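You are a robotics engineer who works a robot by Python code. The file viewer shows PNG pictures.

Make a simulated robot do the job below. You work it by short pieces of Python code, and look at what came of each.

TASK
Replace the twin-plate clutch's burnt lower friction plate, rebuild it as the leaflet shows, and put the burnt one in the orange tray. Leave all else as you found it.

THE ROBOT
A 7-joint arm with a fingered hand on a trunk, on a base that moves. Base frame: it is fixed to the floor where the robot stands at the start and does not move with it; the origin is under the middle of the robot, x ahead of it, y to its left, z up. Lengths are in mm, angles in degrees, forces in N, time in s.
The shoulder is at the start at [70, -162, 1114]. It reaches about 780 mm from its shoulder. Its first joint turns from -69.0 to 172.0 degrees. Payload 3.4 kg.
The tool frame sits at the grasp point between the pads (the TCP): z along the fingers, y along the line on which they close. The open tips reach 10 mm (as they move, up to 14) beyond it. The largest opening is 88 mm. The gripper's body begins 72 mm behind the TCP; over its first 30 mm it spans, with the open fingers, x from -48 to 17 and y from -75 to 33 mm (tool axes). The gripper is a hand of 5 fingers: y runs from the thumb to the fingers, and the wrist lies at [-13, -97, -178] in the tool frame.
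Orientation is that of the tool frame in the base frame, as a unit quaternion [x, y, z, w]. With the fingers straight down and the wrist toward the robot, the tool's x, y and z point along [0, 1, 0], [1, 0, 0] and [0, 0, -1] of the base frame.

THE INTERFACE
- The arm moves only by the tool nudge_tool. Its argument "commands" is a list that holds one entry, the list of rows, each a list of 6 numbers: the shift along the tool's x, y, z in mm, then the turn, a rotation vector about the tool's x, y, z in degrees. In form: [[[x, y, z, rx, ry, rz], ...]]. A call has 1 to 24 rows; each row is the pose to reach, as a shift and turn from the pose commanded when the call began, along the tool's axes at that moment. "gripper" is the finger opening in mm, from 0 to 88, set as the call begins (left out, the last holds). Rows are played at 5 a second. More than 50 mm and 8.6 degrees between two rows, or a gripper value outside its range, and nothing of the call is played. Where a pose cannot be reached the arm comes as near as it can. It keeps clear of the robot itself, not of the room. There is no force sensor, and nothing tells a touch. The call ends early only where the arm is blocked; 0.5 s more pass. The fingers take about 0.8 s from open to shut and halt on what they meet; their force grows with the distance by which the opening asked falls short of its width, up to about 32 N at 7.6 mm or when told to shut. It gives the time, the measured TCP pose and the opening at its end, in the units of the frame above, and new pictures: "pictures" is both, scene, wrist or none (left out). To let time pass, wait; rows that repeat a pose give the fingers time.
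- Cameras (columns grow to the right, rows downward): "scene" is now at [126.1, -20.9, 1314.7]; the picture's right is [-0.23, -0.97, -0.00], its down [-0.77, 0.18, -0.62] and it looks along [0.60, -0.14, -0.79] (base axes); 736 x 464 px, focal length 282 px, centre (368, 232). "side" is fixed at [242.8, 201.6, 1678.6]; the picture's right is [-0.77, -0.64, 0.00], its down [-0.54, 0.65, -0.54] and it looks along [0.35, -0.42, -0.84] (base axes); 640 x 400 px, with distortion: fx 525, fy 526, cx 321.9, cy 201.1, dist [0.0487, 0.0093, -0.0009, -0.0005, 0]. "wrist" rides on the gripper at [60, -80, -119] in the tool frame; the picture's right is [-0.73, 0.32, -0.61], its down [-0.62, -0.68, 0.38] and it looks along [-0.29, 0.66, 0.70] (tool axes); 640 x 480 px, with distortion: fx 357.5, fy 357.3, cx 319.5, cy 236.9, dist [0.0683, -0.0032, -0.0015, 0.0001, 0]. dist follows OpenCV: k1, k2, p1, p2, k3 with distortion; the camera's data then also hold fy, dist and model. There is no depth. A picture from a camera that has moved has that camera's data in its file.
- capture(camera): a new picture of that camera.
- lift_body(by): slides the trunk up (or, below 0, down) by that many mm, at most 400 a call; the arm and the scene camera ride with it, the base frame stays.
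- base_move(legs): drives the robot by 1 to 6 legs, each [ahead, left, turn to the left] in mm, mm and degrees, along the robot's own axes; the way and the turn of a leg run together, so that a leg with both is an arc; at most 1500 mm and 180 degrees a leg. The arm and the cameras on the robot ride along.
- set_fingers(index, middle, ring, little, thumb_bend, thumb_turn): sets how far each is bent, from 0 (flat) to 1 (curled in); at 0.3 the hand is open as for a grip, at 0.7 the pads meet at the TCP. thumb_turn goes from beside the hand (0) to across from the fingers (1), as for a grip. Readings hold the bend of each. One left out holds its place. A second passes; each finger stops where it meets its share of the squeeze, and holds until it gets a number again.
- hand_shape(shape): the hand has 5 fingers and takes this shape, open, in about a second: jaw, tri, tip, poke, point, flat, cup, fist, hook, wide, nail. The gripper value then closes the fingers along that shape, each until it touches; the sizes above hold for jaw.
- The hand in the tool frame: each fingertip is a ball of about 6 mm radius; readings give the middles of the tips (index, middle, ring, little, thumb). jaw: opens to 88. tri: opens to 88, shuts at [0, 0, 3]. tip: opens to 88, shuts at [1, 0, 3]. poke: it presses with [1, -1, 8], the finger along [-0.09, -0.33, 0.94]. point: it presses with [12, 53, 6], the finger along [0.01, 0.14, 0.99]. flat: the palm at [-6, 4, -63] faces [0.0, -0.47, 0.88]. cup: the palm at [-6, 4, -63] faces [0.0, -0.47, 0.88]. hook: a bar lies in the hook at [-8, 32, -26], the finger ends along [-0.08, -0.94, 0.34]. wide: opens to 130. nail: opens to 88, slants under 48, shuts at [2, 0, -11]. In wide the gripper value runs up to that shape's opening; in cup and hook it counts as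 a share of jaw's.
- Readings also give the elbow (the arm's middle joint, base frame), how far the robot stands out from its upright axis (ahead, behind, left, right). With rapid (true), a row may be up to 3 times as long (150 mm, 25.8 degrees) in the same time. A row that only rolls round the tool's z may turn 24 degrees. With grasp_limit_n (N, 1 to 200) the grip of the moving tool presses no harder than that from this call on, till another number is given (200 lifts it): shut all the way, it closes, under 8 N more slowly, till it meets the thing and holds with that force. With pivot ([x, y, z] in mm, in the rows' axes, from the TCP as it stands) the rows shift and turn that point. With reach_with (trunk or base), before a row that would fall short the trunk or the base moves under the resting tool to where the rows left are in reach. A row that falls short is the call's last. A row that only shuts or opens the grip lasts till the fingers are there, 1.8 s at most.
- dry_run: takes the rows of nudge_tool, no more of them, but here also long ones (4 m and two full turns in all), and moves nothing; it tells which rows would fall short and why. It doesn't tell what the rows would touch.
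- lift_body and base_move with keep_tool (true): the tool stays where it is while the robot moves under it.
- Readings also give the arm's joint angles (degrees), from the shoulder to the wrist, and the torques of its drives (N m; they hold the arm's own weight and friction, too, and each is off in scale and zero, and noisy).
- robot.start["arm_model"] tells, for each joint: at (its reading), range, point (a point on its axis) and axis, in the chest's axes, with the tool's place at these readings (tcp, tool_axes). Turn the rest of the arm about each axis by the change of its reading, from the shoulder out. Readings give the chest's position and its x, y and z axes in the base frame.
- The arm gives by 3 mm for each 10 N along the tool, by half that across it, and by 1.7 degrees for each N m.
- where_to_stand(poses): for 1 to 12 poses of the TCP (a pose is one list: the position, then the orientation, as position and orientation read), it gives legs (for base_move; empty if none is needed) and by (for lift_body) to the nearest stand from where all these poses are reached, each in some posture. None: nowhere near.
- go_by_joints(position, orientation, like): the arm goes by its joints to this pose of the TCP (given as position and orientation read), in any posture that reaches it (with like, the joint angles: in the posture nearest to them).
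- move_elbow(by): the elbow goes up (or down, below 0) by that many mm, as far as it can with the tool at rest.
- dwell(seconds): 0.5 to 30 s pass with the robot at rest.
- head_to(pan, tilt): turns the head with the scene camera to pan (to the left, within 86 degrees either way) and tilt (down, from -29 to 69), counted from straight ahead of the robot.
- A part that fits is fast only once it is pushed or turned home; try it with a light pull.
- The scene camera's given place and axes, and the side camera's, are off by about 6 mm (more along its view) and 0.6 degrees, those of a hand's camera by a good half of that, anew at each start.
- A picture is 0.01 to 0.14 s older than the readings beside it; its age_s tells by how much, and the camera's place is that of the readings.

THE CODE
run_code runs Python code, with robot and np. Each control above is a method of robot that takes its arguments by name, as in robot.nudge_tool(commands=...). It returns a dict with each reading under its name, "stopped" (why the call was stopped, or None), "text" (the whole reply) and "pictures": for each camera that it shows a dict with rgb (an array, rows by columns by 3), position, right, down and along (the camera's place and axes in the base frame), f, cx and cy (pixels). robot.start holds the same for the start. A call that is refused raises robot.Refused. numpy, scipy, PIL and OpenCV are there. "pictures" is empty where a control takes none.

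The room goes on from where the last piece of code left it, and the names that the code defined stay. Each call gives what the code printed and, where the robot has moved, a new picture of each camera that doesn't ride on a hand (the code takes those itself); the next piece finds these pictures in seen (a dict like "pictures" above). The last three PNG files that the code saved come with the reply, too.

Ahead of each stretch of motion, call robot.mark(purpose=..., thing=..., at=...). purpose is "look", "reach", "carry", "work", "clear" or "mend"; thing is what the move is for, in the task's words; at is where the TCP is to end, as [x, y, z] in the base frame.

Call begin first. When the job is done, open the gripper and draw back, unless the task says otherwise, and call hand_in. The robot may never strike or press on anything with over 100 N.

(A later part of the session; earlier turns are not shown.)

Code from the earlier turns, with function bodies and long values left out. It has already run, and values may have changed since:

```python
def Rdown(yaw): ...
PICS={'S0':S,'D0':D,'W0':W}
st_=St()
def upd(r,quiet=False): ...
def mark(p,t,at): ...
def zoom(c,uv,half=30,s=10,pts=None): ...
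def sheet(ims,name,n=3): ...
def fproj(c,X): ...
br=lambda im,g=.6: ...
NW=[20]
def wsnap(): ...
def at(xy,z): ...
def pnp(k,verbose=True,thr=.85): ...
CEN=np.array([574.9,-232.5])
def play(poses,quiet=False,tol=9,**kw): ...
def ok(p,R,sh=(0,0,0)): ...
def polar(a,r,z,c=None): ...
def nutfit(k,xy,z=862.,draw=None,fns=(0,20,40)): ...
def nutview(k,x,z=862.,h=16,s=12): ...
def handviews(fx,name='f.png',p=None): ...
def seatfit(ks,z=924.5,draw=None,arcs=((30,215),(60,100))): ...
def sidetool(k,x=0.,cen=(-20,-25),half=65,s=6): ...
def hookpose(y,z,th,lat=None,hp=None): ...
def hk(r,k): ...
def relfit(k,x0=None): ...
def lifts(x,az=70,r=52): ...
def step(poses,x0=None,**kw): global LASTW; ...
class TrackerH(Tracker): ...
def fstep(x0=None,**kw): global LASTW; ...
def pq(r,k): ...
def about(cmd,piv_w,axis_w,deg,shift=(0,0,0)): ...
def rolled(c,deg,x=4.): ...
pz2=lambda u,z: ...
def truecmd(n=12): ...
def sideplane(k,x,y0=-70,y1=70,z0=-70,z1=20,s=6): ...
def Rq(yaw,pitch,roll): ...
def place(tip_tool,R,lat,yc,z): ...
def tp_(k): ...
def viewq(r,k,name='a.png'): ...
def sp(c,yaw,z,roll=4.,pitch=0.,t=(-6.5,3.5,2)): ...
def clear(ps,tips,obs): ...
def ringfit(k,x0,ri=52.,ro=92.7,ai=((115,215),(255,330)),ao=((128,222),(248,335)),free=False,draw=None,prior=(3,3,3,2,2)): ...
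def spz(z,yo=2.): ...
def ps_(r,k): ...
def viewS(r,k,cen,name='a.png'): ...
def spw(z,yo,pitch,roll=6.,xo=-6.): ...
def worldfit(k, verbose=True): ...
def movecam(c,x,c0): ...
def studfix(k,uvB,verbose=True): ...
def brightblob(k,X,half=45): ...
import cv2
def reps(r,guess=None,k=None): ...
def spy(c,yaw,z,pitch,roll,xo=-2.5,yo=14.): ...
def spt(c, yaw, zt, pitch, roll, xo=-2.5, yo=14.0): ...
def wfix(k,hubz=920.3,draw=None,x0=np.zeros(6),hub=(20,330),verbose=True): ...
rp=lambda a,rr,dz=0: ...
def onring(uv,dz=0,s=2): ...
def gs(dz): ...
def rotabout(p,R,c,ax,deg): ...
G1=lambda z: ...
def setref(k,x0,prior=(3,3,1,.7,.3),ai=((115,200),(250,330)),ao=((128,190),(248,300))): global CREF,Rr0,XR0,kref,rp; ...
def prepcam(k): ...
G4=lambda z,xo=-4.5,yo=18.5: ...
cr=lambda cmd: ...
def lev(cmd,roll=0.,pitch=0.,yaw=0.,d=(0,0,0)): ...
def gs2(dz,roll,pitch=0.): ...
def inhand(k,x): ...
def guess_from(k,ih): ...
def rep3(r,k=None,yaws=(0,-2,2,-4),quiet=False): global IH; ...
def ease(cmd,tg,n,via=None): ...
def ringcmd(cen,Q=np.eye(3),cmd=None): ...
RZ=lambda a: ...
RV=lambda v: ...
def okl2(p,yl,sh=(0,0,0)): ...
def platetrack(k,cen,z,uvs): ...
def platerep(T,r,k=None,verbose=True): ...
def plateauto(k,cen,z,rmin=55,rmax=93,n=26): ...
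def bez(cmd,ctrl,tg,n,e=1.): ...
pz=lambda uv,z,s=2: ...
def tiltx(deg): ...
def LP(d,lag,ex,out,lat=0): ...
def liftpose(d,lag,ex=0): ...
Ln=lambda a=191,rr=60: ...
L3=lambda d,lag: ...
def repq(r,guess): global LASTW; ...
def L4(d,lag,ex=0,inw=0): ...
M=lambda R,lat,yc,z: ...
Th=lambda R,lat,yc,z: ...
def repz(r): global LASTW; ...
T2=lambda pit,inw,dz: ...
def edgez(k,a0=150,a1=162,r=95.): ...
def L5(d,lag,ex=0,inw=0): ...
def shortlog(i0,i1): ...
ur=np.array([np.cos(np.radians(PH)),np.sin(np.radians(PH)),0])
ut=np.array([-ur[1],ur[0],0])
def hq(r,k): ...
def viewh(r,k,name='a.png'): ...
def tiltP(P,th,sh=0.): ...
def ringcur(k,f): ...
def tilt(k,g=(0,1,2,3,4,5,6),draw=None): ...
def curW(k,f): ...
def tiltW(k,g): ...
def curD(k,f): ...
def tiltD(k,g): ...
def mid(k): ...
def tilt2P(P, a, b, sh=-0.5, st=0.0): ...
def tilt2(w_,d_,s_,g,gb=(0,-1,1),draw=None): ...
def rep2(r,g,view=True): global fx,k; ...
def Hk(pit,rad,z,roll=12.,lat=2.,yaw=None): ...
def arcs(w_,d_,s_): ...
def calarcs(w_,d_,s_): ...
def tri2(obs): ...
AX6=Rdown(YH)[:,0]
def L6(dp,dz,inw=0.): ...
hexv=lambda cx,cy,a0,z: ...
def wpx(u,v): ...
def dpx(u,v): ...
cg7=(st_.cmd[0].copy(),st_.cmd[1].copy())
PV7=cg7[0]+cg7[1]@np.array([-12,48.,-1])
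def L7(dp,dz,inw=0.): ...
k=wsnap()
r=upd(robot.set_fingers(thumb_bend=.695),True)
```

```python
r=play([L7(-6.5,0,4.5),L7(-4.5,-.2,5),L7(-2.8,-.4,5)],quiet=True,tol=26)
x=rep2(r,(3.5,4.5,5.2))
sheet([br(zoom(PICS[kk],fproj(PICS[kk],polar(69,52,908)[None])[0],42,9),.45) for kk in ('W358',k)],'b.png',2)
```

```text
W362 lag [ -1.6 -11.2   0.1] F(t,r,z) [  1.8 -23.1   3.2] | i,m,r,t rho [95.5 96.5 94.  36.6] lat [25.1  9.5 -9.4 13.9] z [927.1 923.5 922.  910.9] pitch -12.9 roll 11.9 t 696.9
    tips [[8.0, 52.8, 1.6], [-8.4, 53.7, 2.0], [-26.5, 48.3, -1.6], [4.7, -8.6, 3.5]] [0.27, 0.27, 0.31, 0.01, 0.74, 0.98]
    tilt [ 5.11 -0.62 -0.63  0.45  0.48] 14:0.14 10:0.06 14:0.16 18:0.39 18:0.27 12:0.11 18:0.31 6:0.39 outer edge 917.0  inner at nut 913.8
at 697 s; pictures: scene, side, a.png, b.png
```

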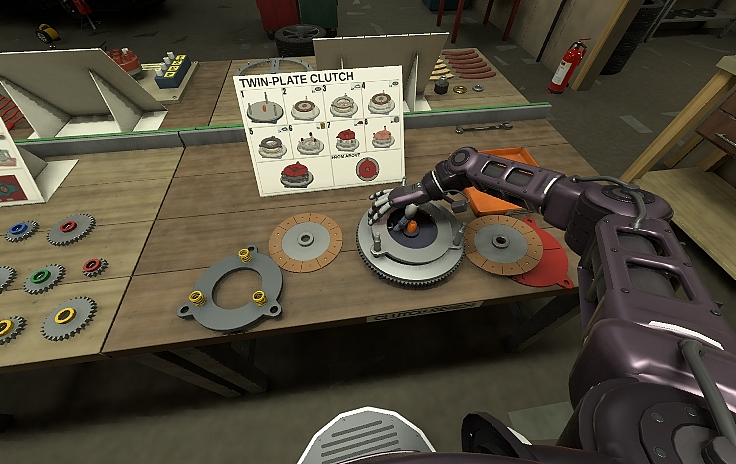

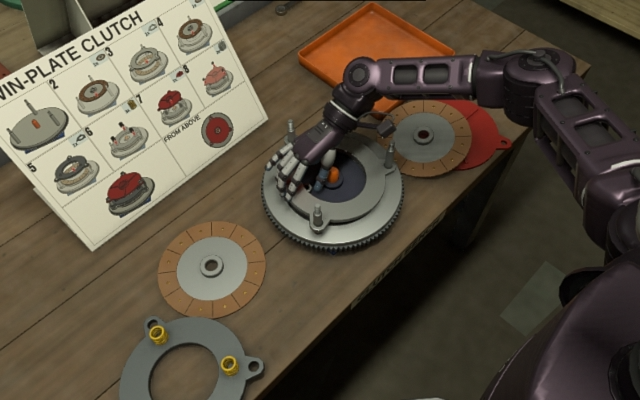

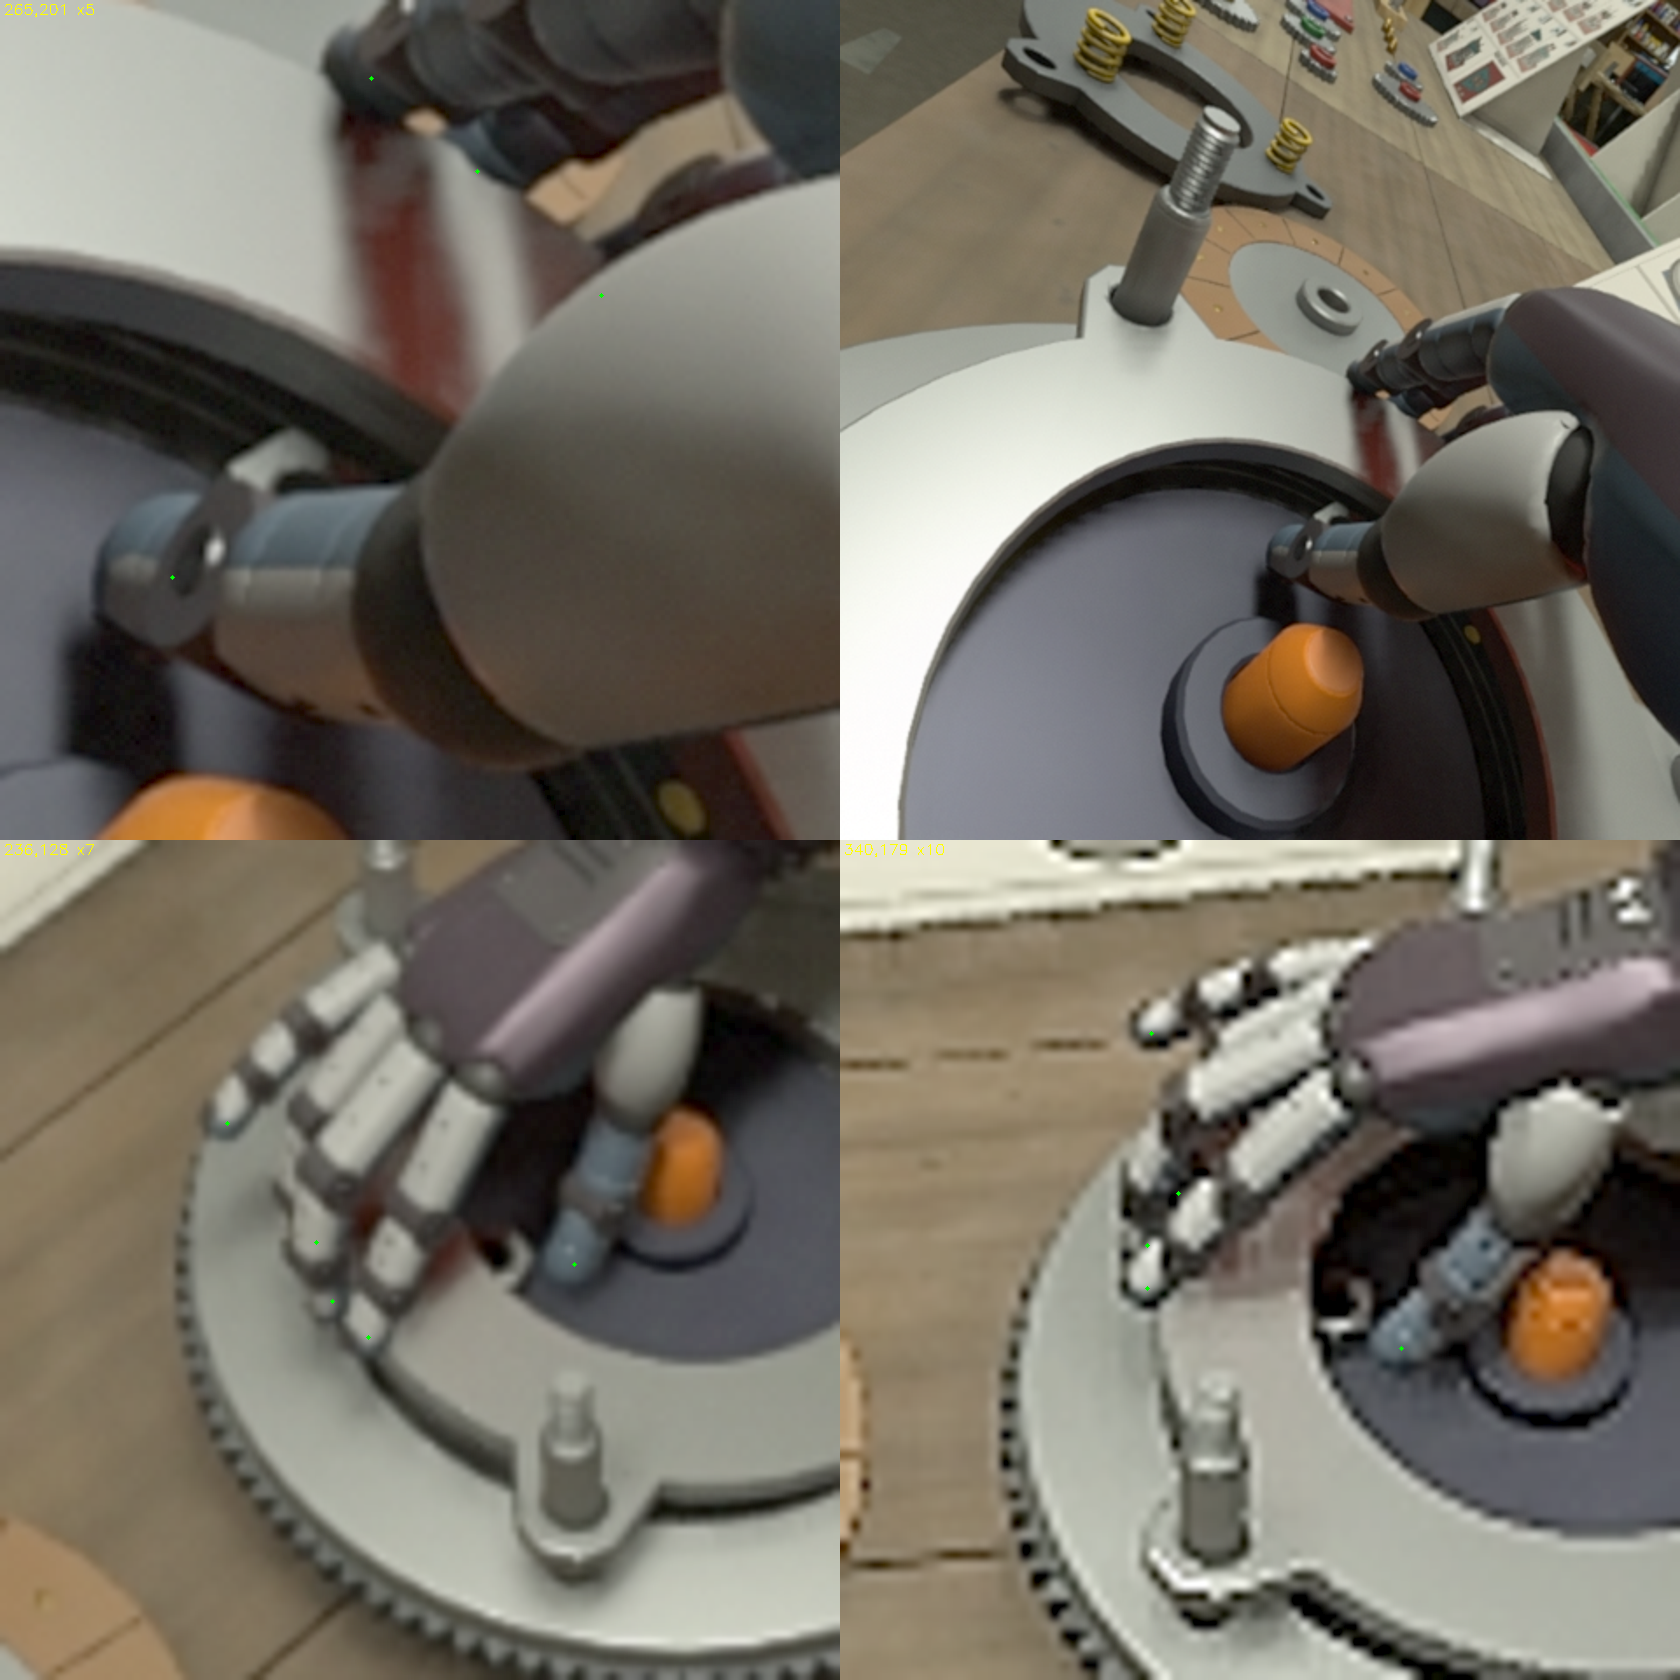

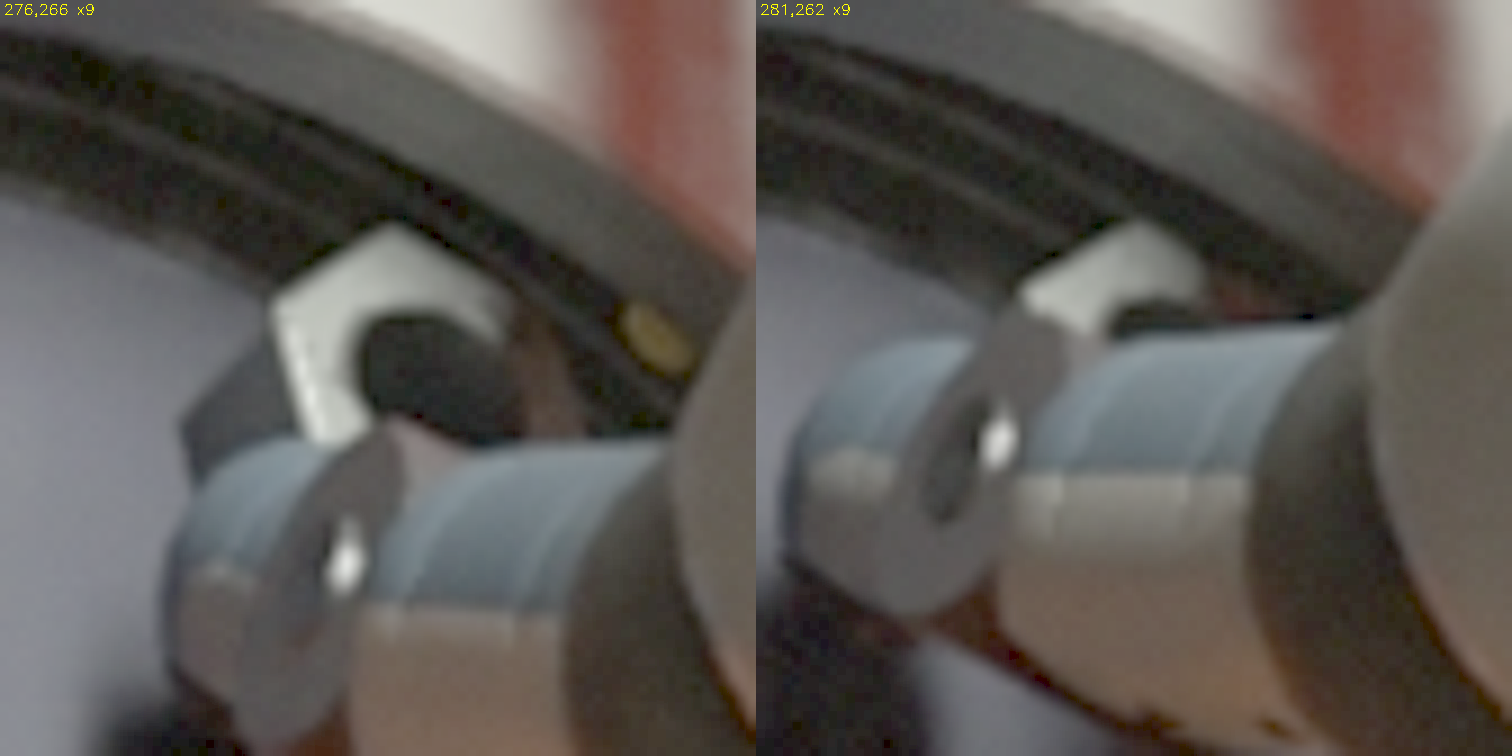

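```python
r=upd(robot.set_fingers(thumb_bend=.75,thumb_turn=1),True)
x=rep2(r,(3.5,4.5,5.2))
sheet([br(zoom(PICS[kk],fproj(PICS[kk],polar(69,52,908)[None])[0],42,9),.45) for kk in ('W358',k)],'b.png',2)
```

```text
W363 lag [ -1.7 -11.    0.2] F(t,r,z) [  1.5 -22.6   2.1] | i,m,r,t rho [95.2 96.3 93.8 43.7] lat [25.2  9.6 -9.4 11.7] z [927.  923.5 921.9 917.5] pitch -12.9 roll 11.9 t 697.8
    tips [[8.0, 52.8, 1.6], [-8.4, 53.7, 2.0], [-26.5, 48.3, -1.6], [2.3, 0.8, -1.8]] [0.27, 0.27, 0.31, 0.01, 0.75, 1.0]
    tilt [ 5.13 -0.63 -0.78  0.29  0.36] 14:0.11 10:0.13 14:0.16 18:0.40 19:0.27 12:0.11 19:0.31 6:0.40 outer edge 917.1  inner at nut 913.9
at 698 s; pictures: scene, side, a.png, b.png
```

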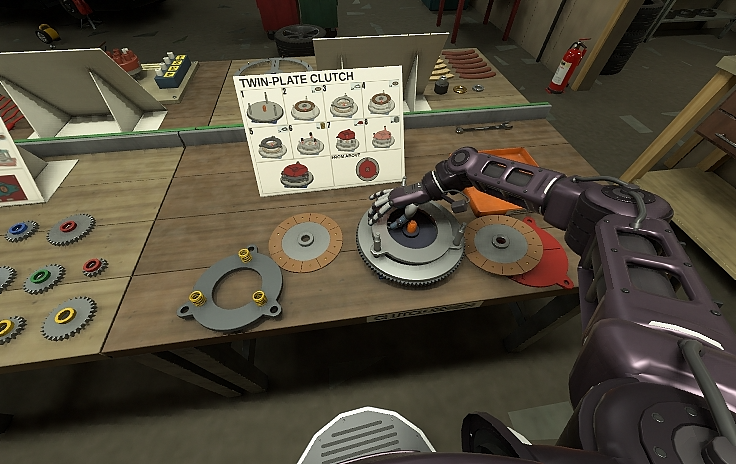

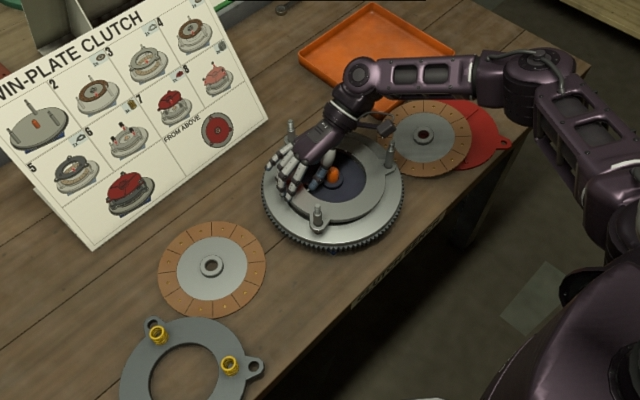

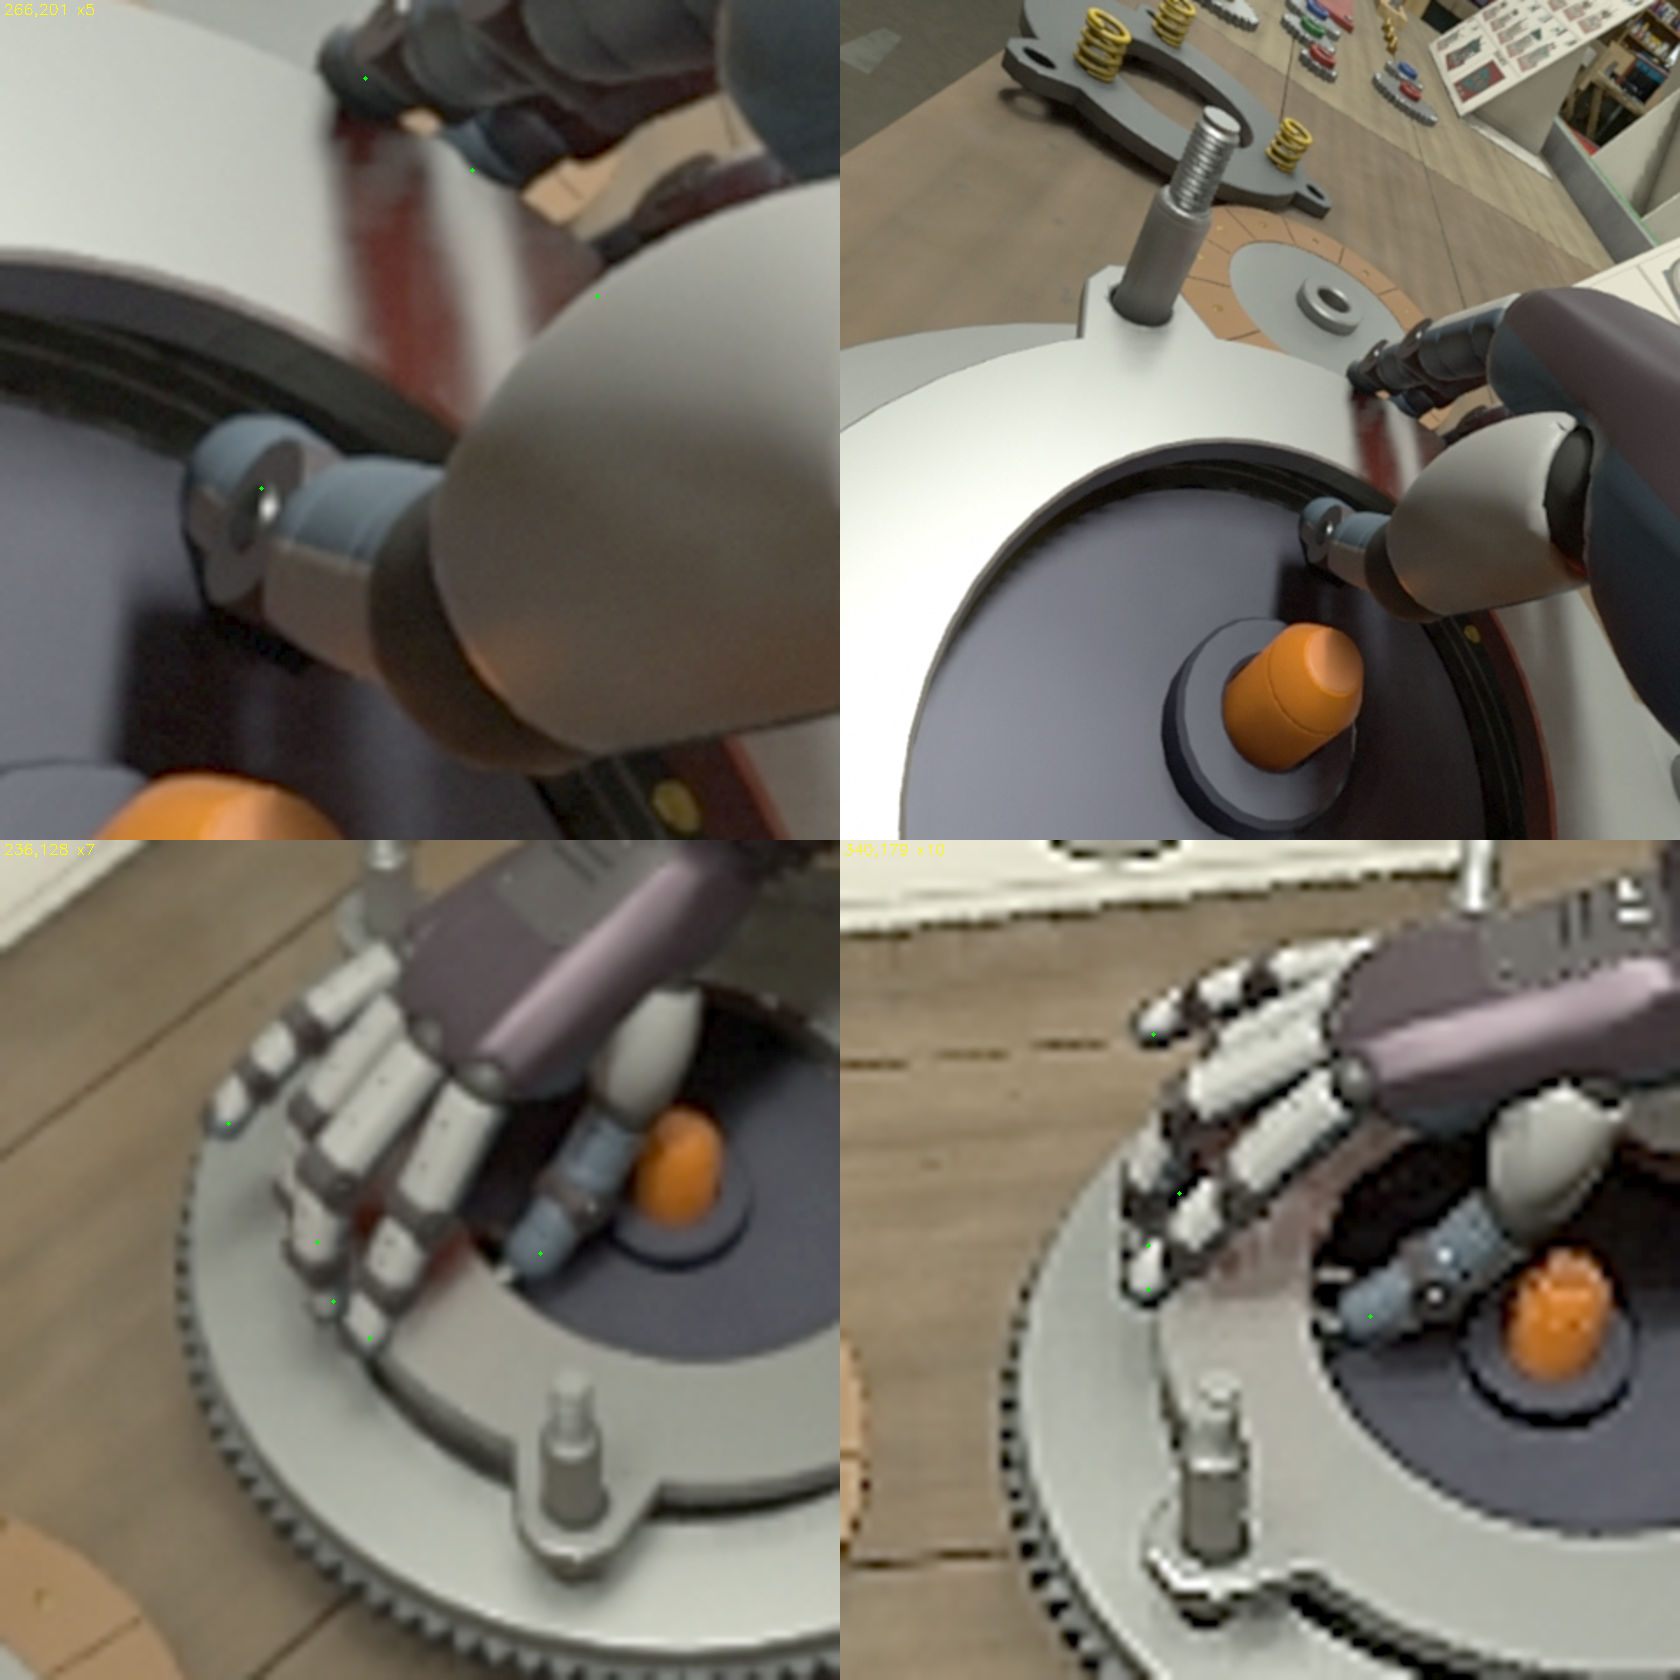

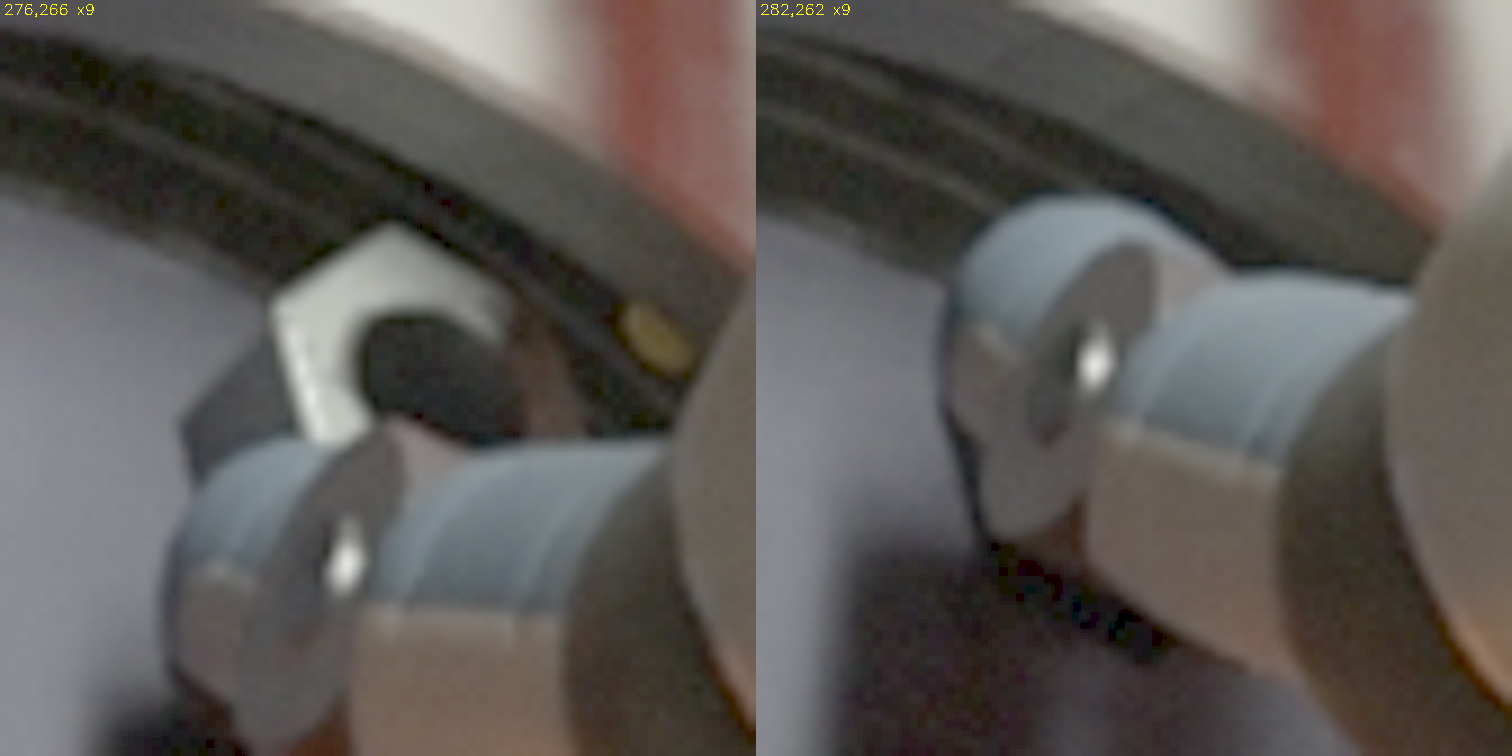

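```python
def unflat(k,a0,a1,r0=52,r1=70,z=900.3,s=20,g=.4):
    A=np.radians(np.linspace(a0,a1,1500)); Rr=np.arange(r1,r0,-1/s); P_=np.stack([CEN[0]+Rr[:,None]*np.cos(A),CEN[1]+Rr[:,None]*np.sin(A),np.full((len(Rr),len(A)),z)],-1)
    uv=fproj(PICS[k],P_.reshape(-1,3)).reshape(len(Rr),len(A),2).astype('f4'); im=br(cv2.remap(PICS[k]['rgb'],uv[...,0],uv[...,1],cv2.INTER_CUBIC),g).copy()
    for rr in range(int(r0)+2,int(r1),2): cv2.putText(im,'-%d'%rr,(0,int((r1-rr)*s)+4),0,.45,(0,255,0),1); cv2.line(im,(1480,int((r1-rr)*s)),(1500,int((r1-rr)*s)),(0,255,0),1)
    cv2.putText(im,'%s az %d..%d'%(k,a0,a1),(60,14),0,.5,(255,255,0),1); return im
sheet([unflat(kk,160,20) for kk in ('W331','W338','W357')],'a.png',1)
print([(y,ok(polar(67,49,912.5),Rdown(y))) for y in (-32,-23,128,140,148,157)])
```

```text
[(-32, '.'), (-23, '.'), (128, '.'), (140, 'X'), (148, 'X'), (157, 'X')]
at 698 s; pictures: scene, side, a.png
```

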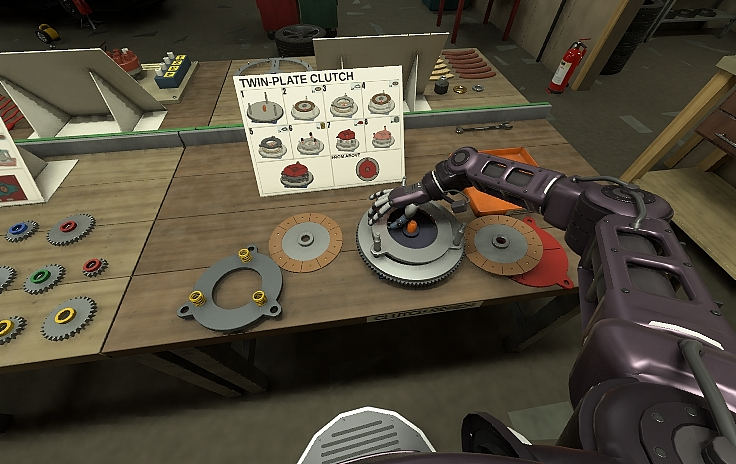

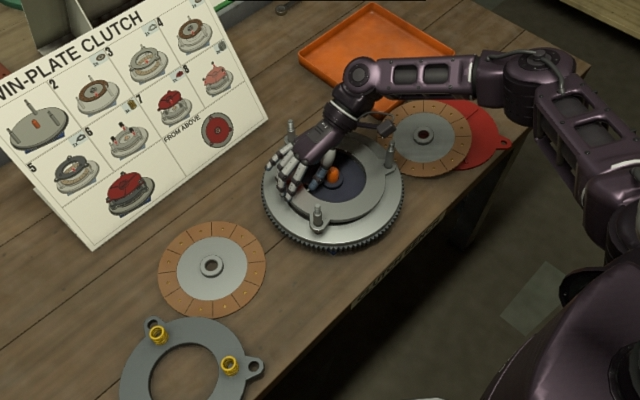

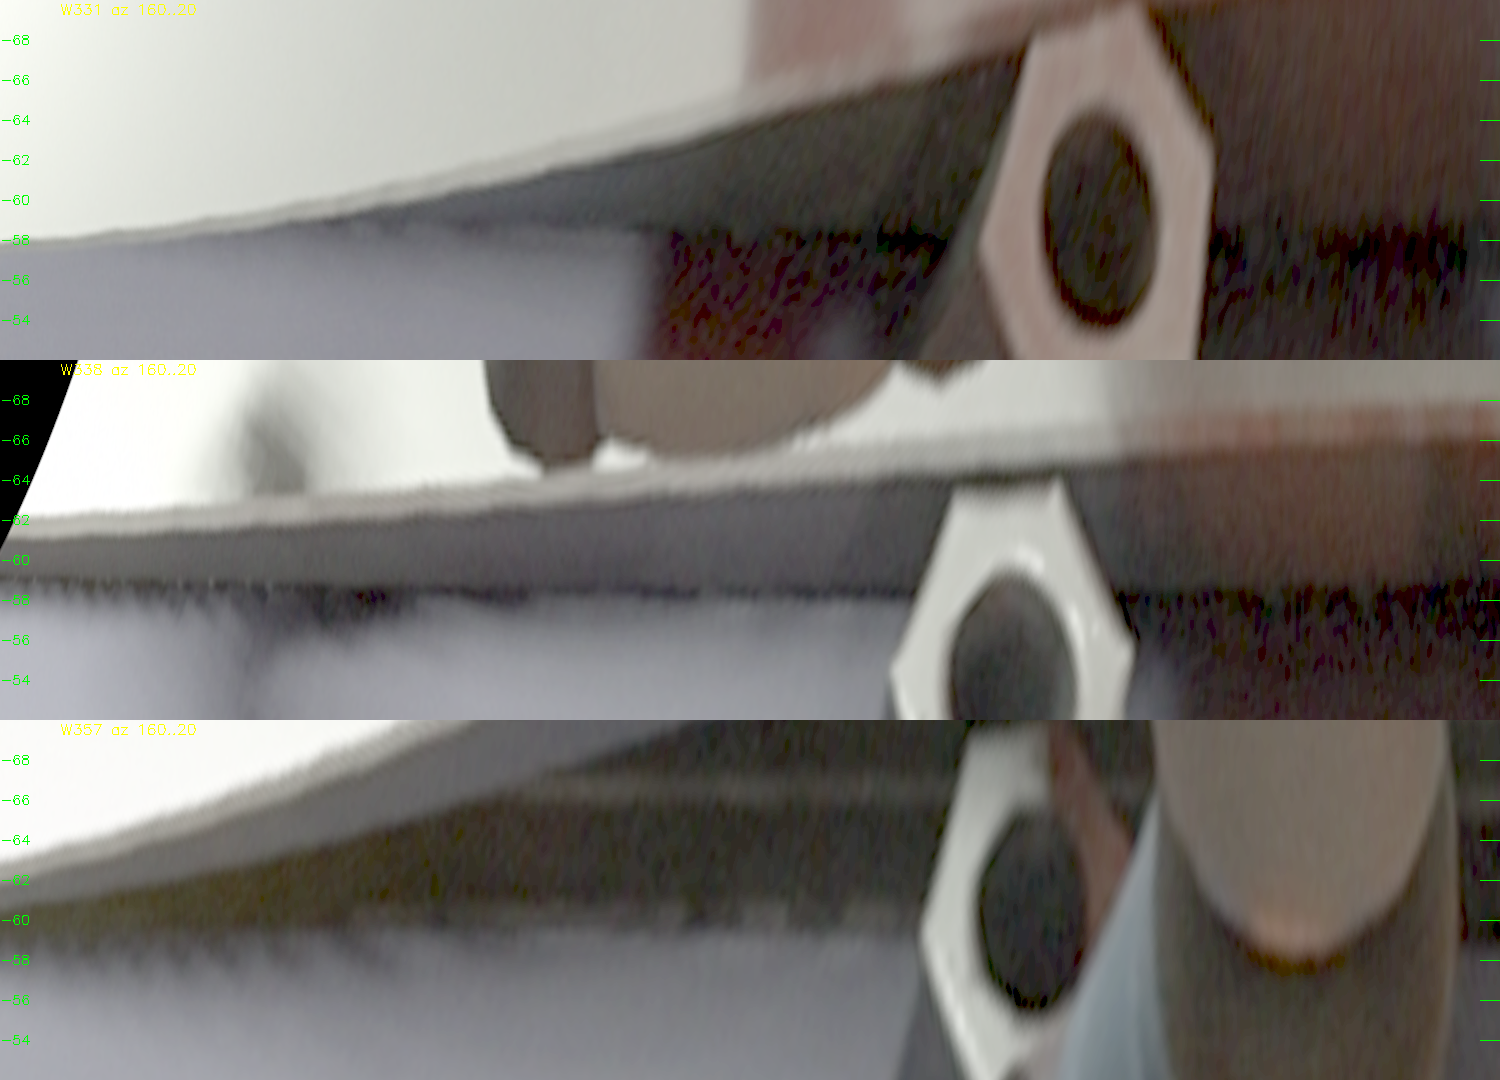

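```python
mark('work','intermediate ring',L7(2,-8,5.5)[0])
r=play([L7(-1.8,-2.2,5.3),L7(-.6,-4,5.5),L7(.6,-5.8,5.5),L7(1.8,-7.6,5.5)],quiet=True,tol=26)
x=rep2(r,(2.5,3.3,4.2,5.))
sheet([br(zoom(PICS[kk],fproj(PICS[kk],polar(69,52,908)[None])[0],42,9),.45) for kk in ('W358',k)],'b.png',2)
```

```text
W364 lag [ -0.7 -11.2  -0.4] F(t,r,z) [  1.  -21.5  -0.6] | i,m,r,t rho [95.7 97.1 95.2 44.1] lat [ 24.6   9.3 -10.6  11.5] z [921.5 917.8 915.4 913.7] pitch -8.6 roll 12.2 t 699.1
    tips [[8.2, 53.8, 0.6], [-8.1, 55.1, 1.1], [-27.4, 49.9, -1.5], [2.7, 1.9, -0.6]] [0.27, 0.27, 0.3, 0.01, 0.76, 1.0]
    tilt [ 3.48 -0.66  0.34 -0.02  0.08] 14:0.14 10:0.20 14:0.22 18:0.18 20:0.39 12:0.16 20:0.20 5:0.38 outer edge 911.8  inner at nut 909.6
at 699 s; pictures: scene, side, a.png, b.png
```

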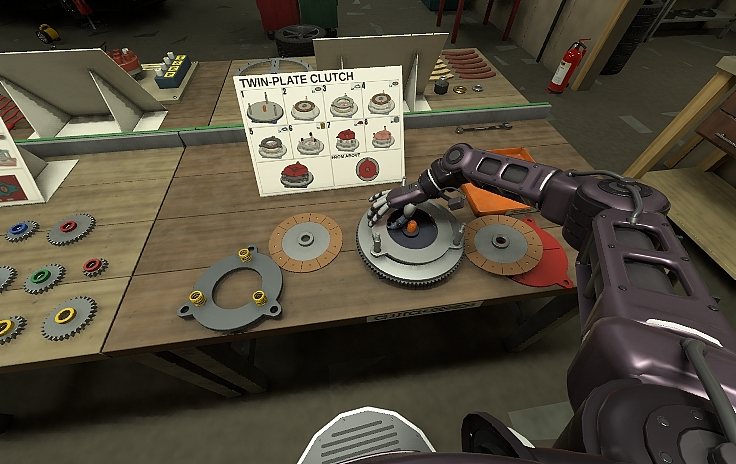

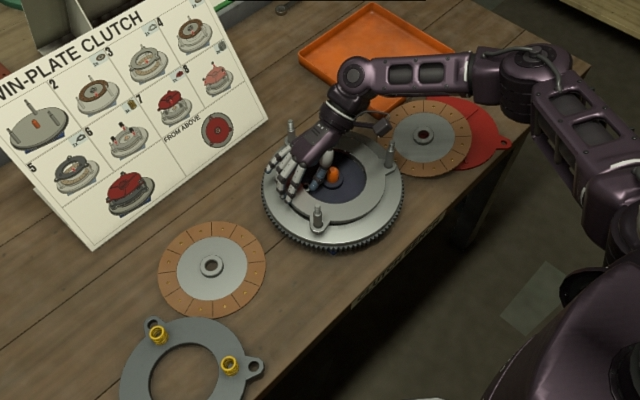

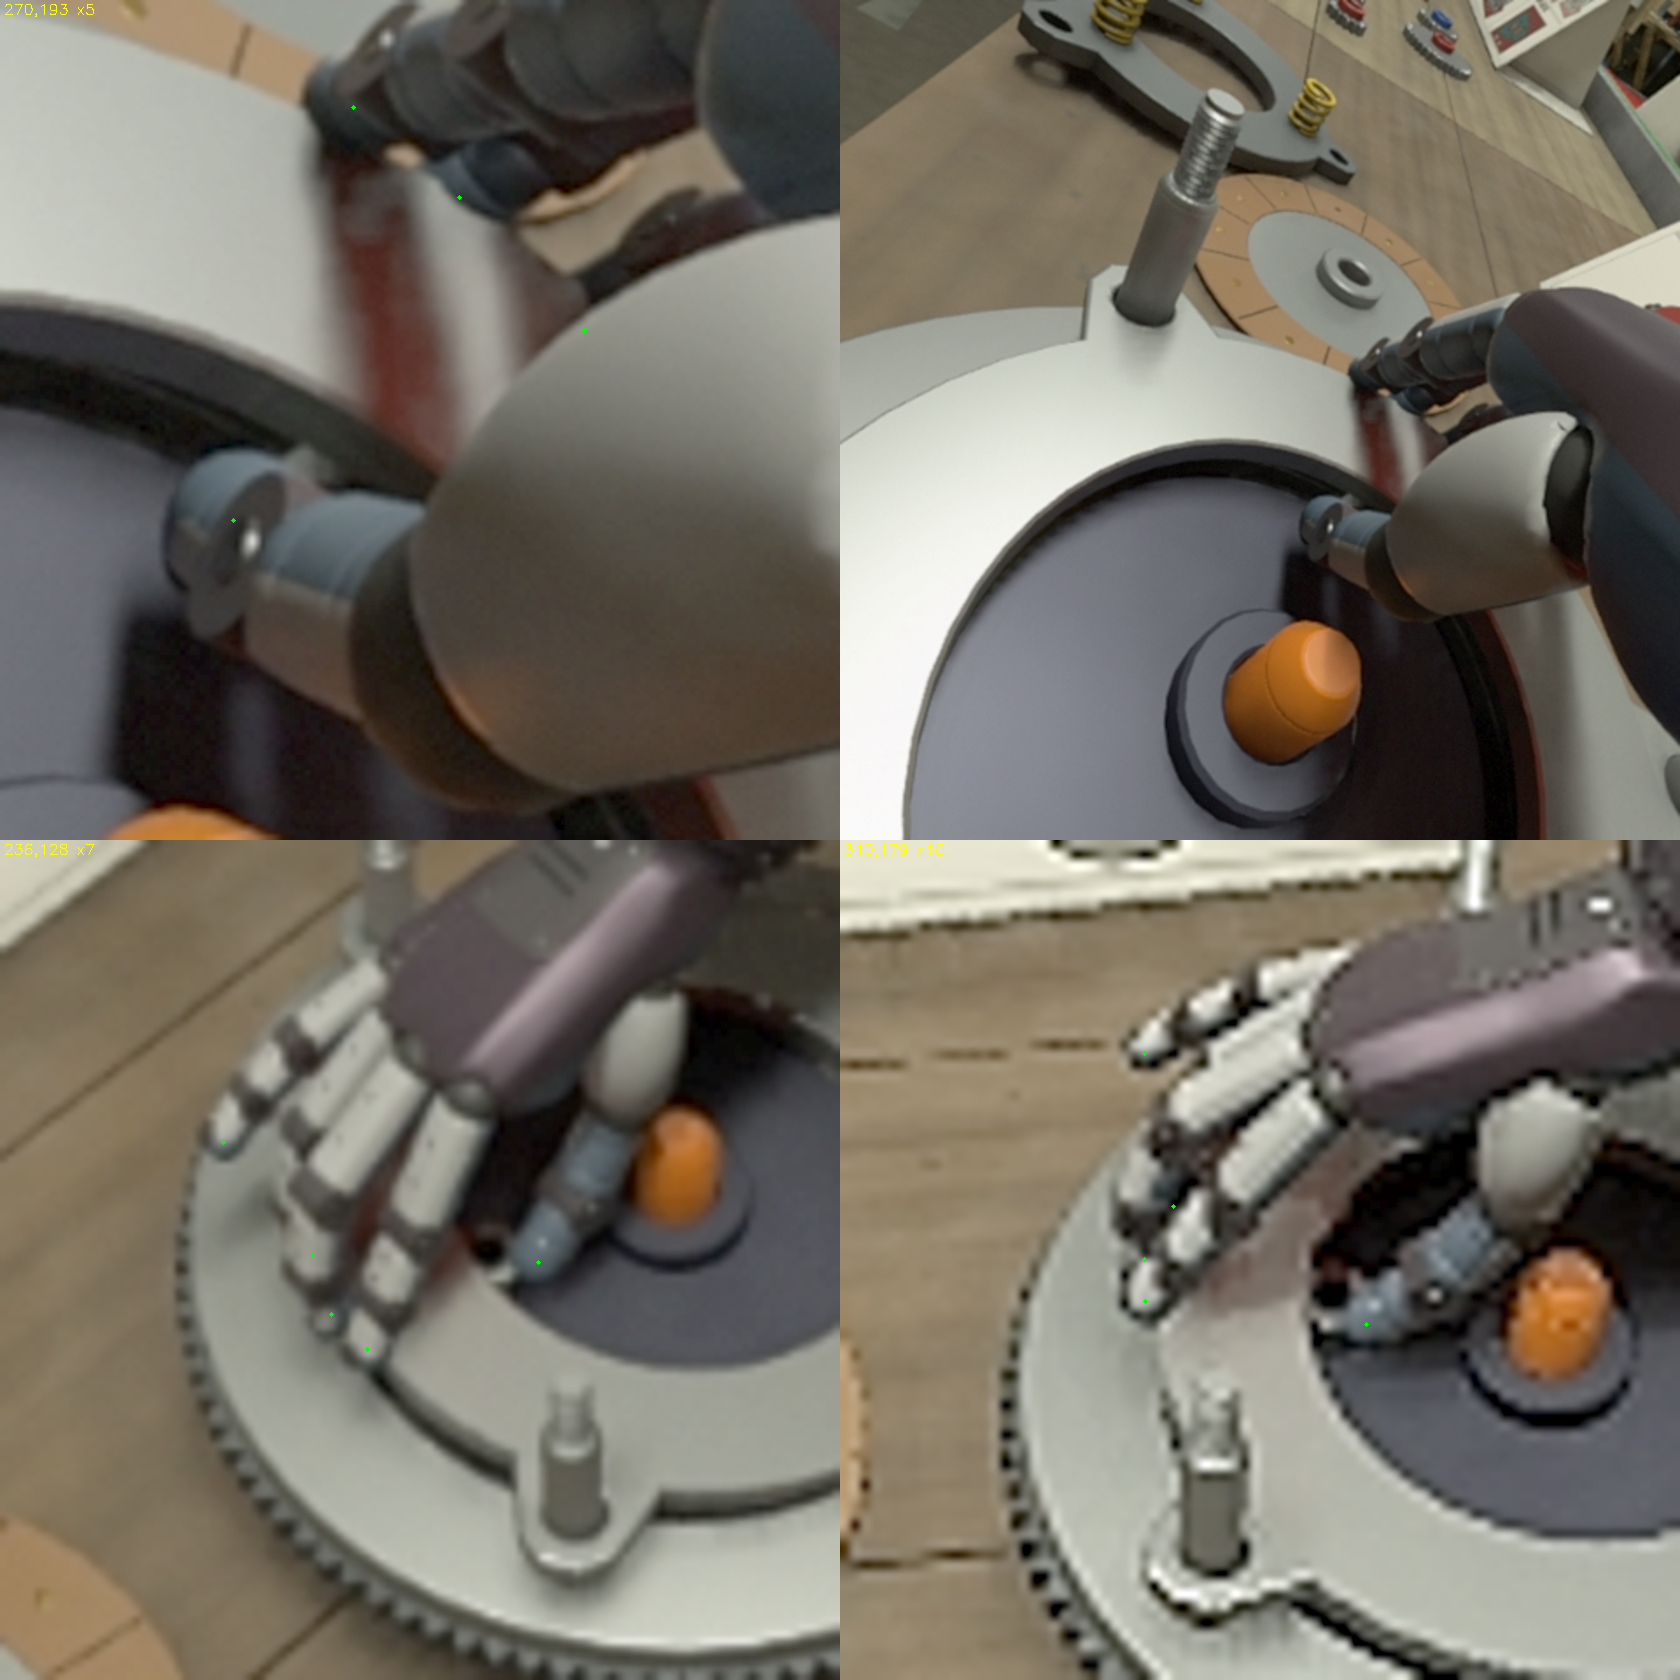

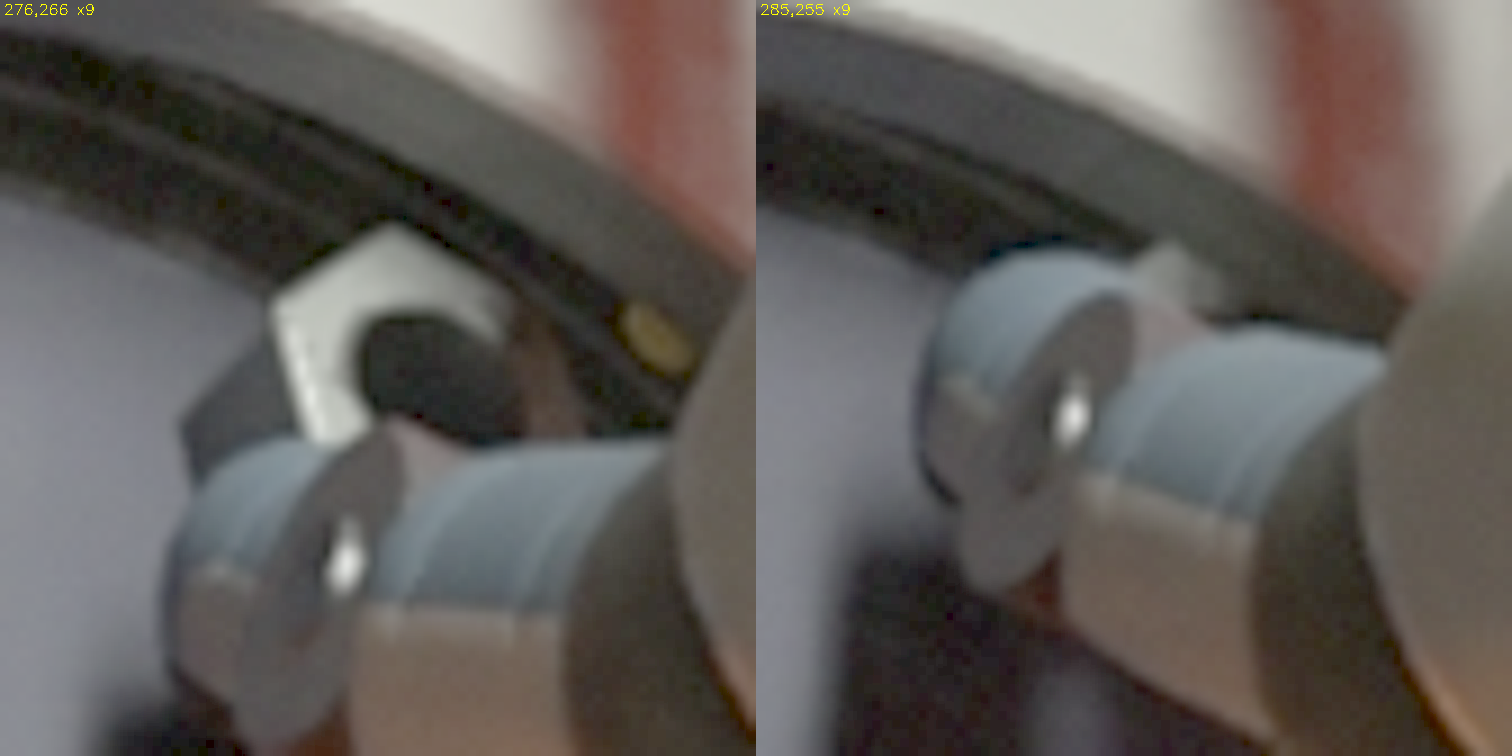

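```python
c1=L7(15,-19,5)
hov=Hk(-6,108,925,12,-2)
mark('mend','intermediate ring',hov[0])
c2=L7(16,-17,-10); c3=L7(16,-14,-22); c4=L7(13,-2,-31)
for c_ in (c1,c2,c3,c4,hov):
    T=np.array(r['fingertips'])@c_[1].T+c_[0]; d=T-at(CEN,0); print('rho',np.round(np.hypot(d[:,0],d[:,1]),1),'z',np.round(T[:,2],1))
r=play([L7(5,-9.5,5.5),L7(9,-13,5.5),L7(13,-17,5.5),c1,c2,c3,c4],quiet=True,tol=26)
rb=r; x=rep2(r,(0.1,))
xn,q=nutfit(k,polar(66,50,0)[:2],911.5,fns=(20,38,50)); print(xn,q,(at(xn,0)-at(CEN,0))@np.c_[ur,ut]); sheet([nutview(k,list(xn),911.5,h=20)],'b.png',1)
```

```text
rho [ 86.   86.2  84.1 107.6  34. ] z [907.9 904.  902.9 926.5 912.5]
rho [100.5 101.1  98.9 122.3  48.6] z [909.8 905.8 904.9 928.2 915.3]
rho [112.2 113.  110.8 133.9  60.3] z [912.8 908.8 907.9 931.2 918.3]
rho [120.9 122.1 119.9 141.6  68.9] z [925.1 921.2 920.  944.1 927.9]
rho [129.6 132.1 130.7 148.9  78.1] z [923.5 919.7 917.7 943.9 918.1]
W365 lag [ 1.1  3.2 -0.4] F(t,r,z) [0. 0. 0.] | i,m,r,t rho [108.7 102.3  96.5  64.6] lat [20.4  9.8 -8.6  8.1] z [922.  924.3 922.  927.9] pitch 2.8 roll 12.1 t 701.2
    tips [[6.5, 45.2, 4.5], [-2.7, 38.7, 0.5], [-20.3, 30.6, -0.5], [1.2, 1.0, -0.5]] [0.34, 0.41, 0.48, 0.01, 0.75, 1.0]
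    tilt [ 1.09  1.4  -0.14  0.58 -1.09] 11:0.27 16:0.45 13:0.76 18:0.42 21:0.35 12:0.65 20:0.28 7:0.63 outer edge 905.0  inner at nut 904.5
[ 595.1 -187.2   34.8] 3.6 [49.48  3.43]
at 701 s; pictures: scene, side, a.png, b.png
```

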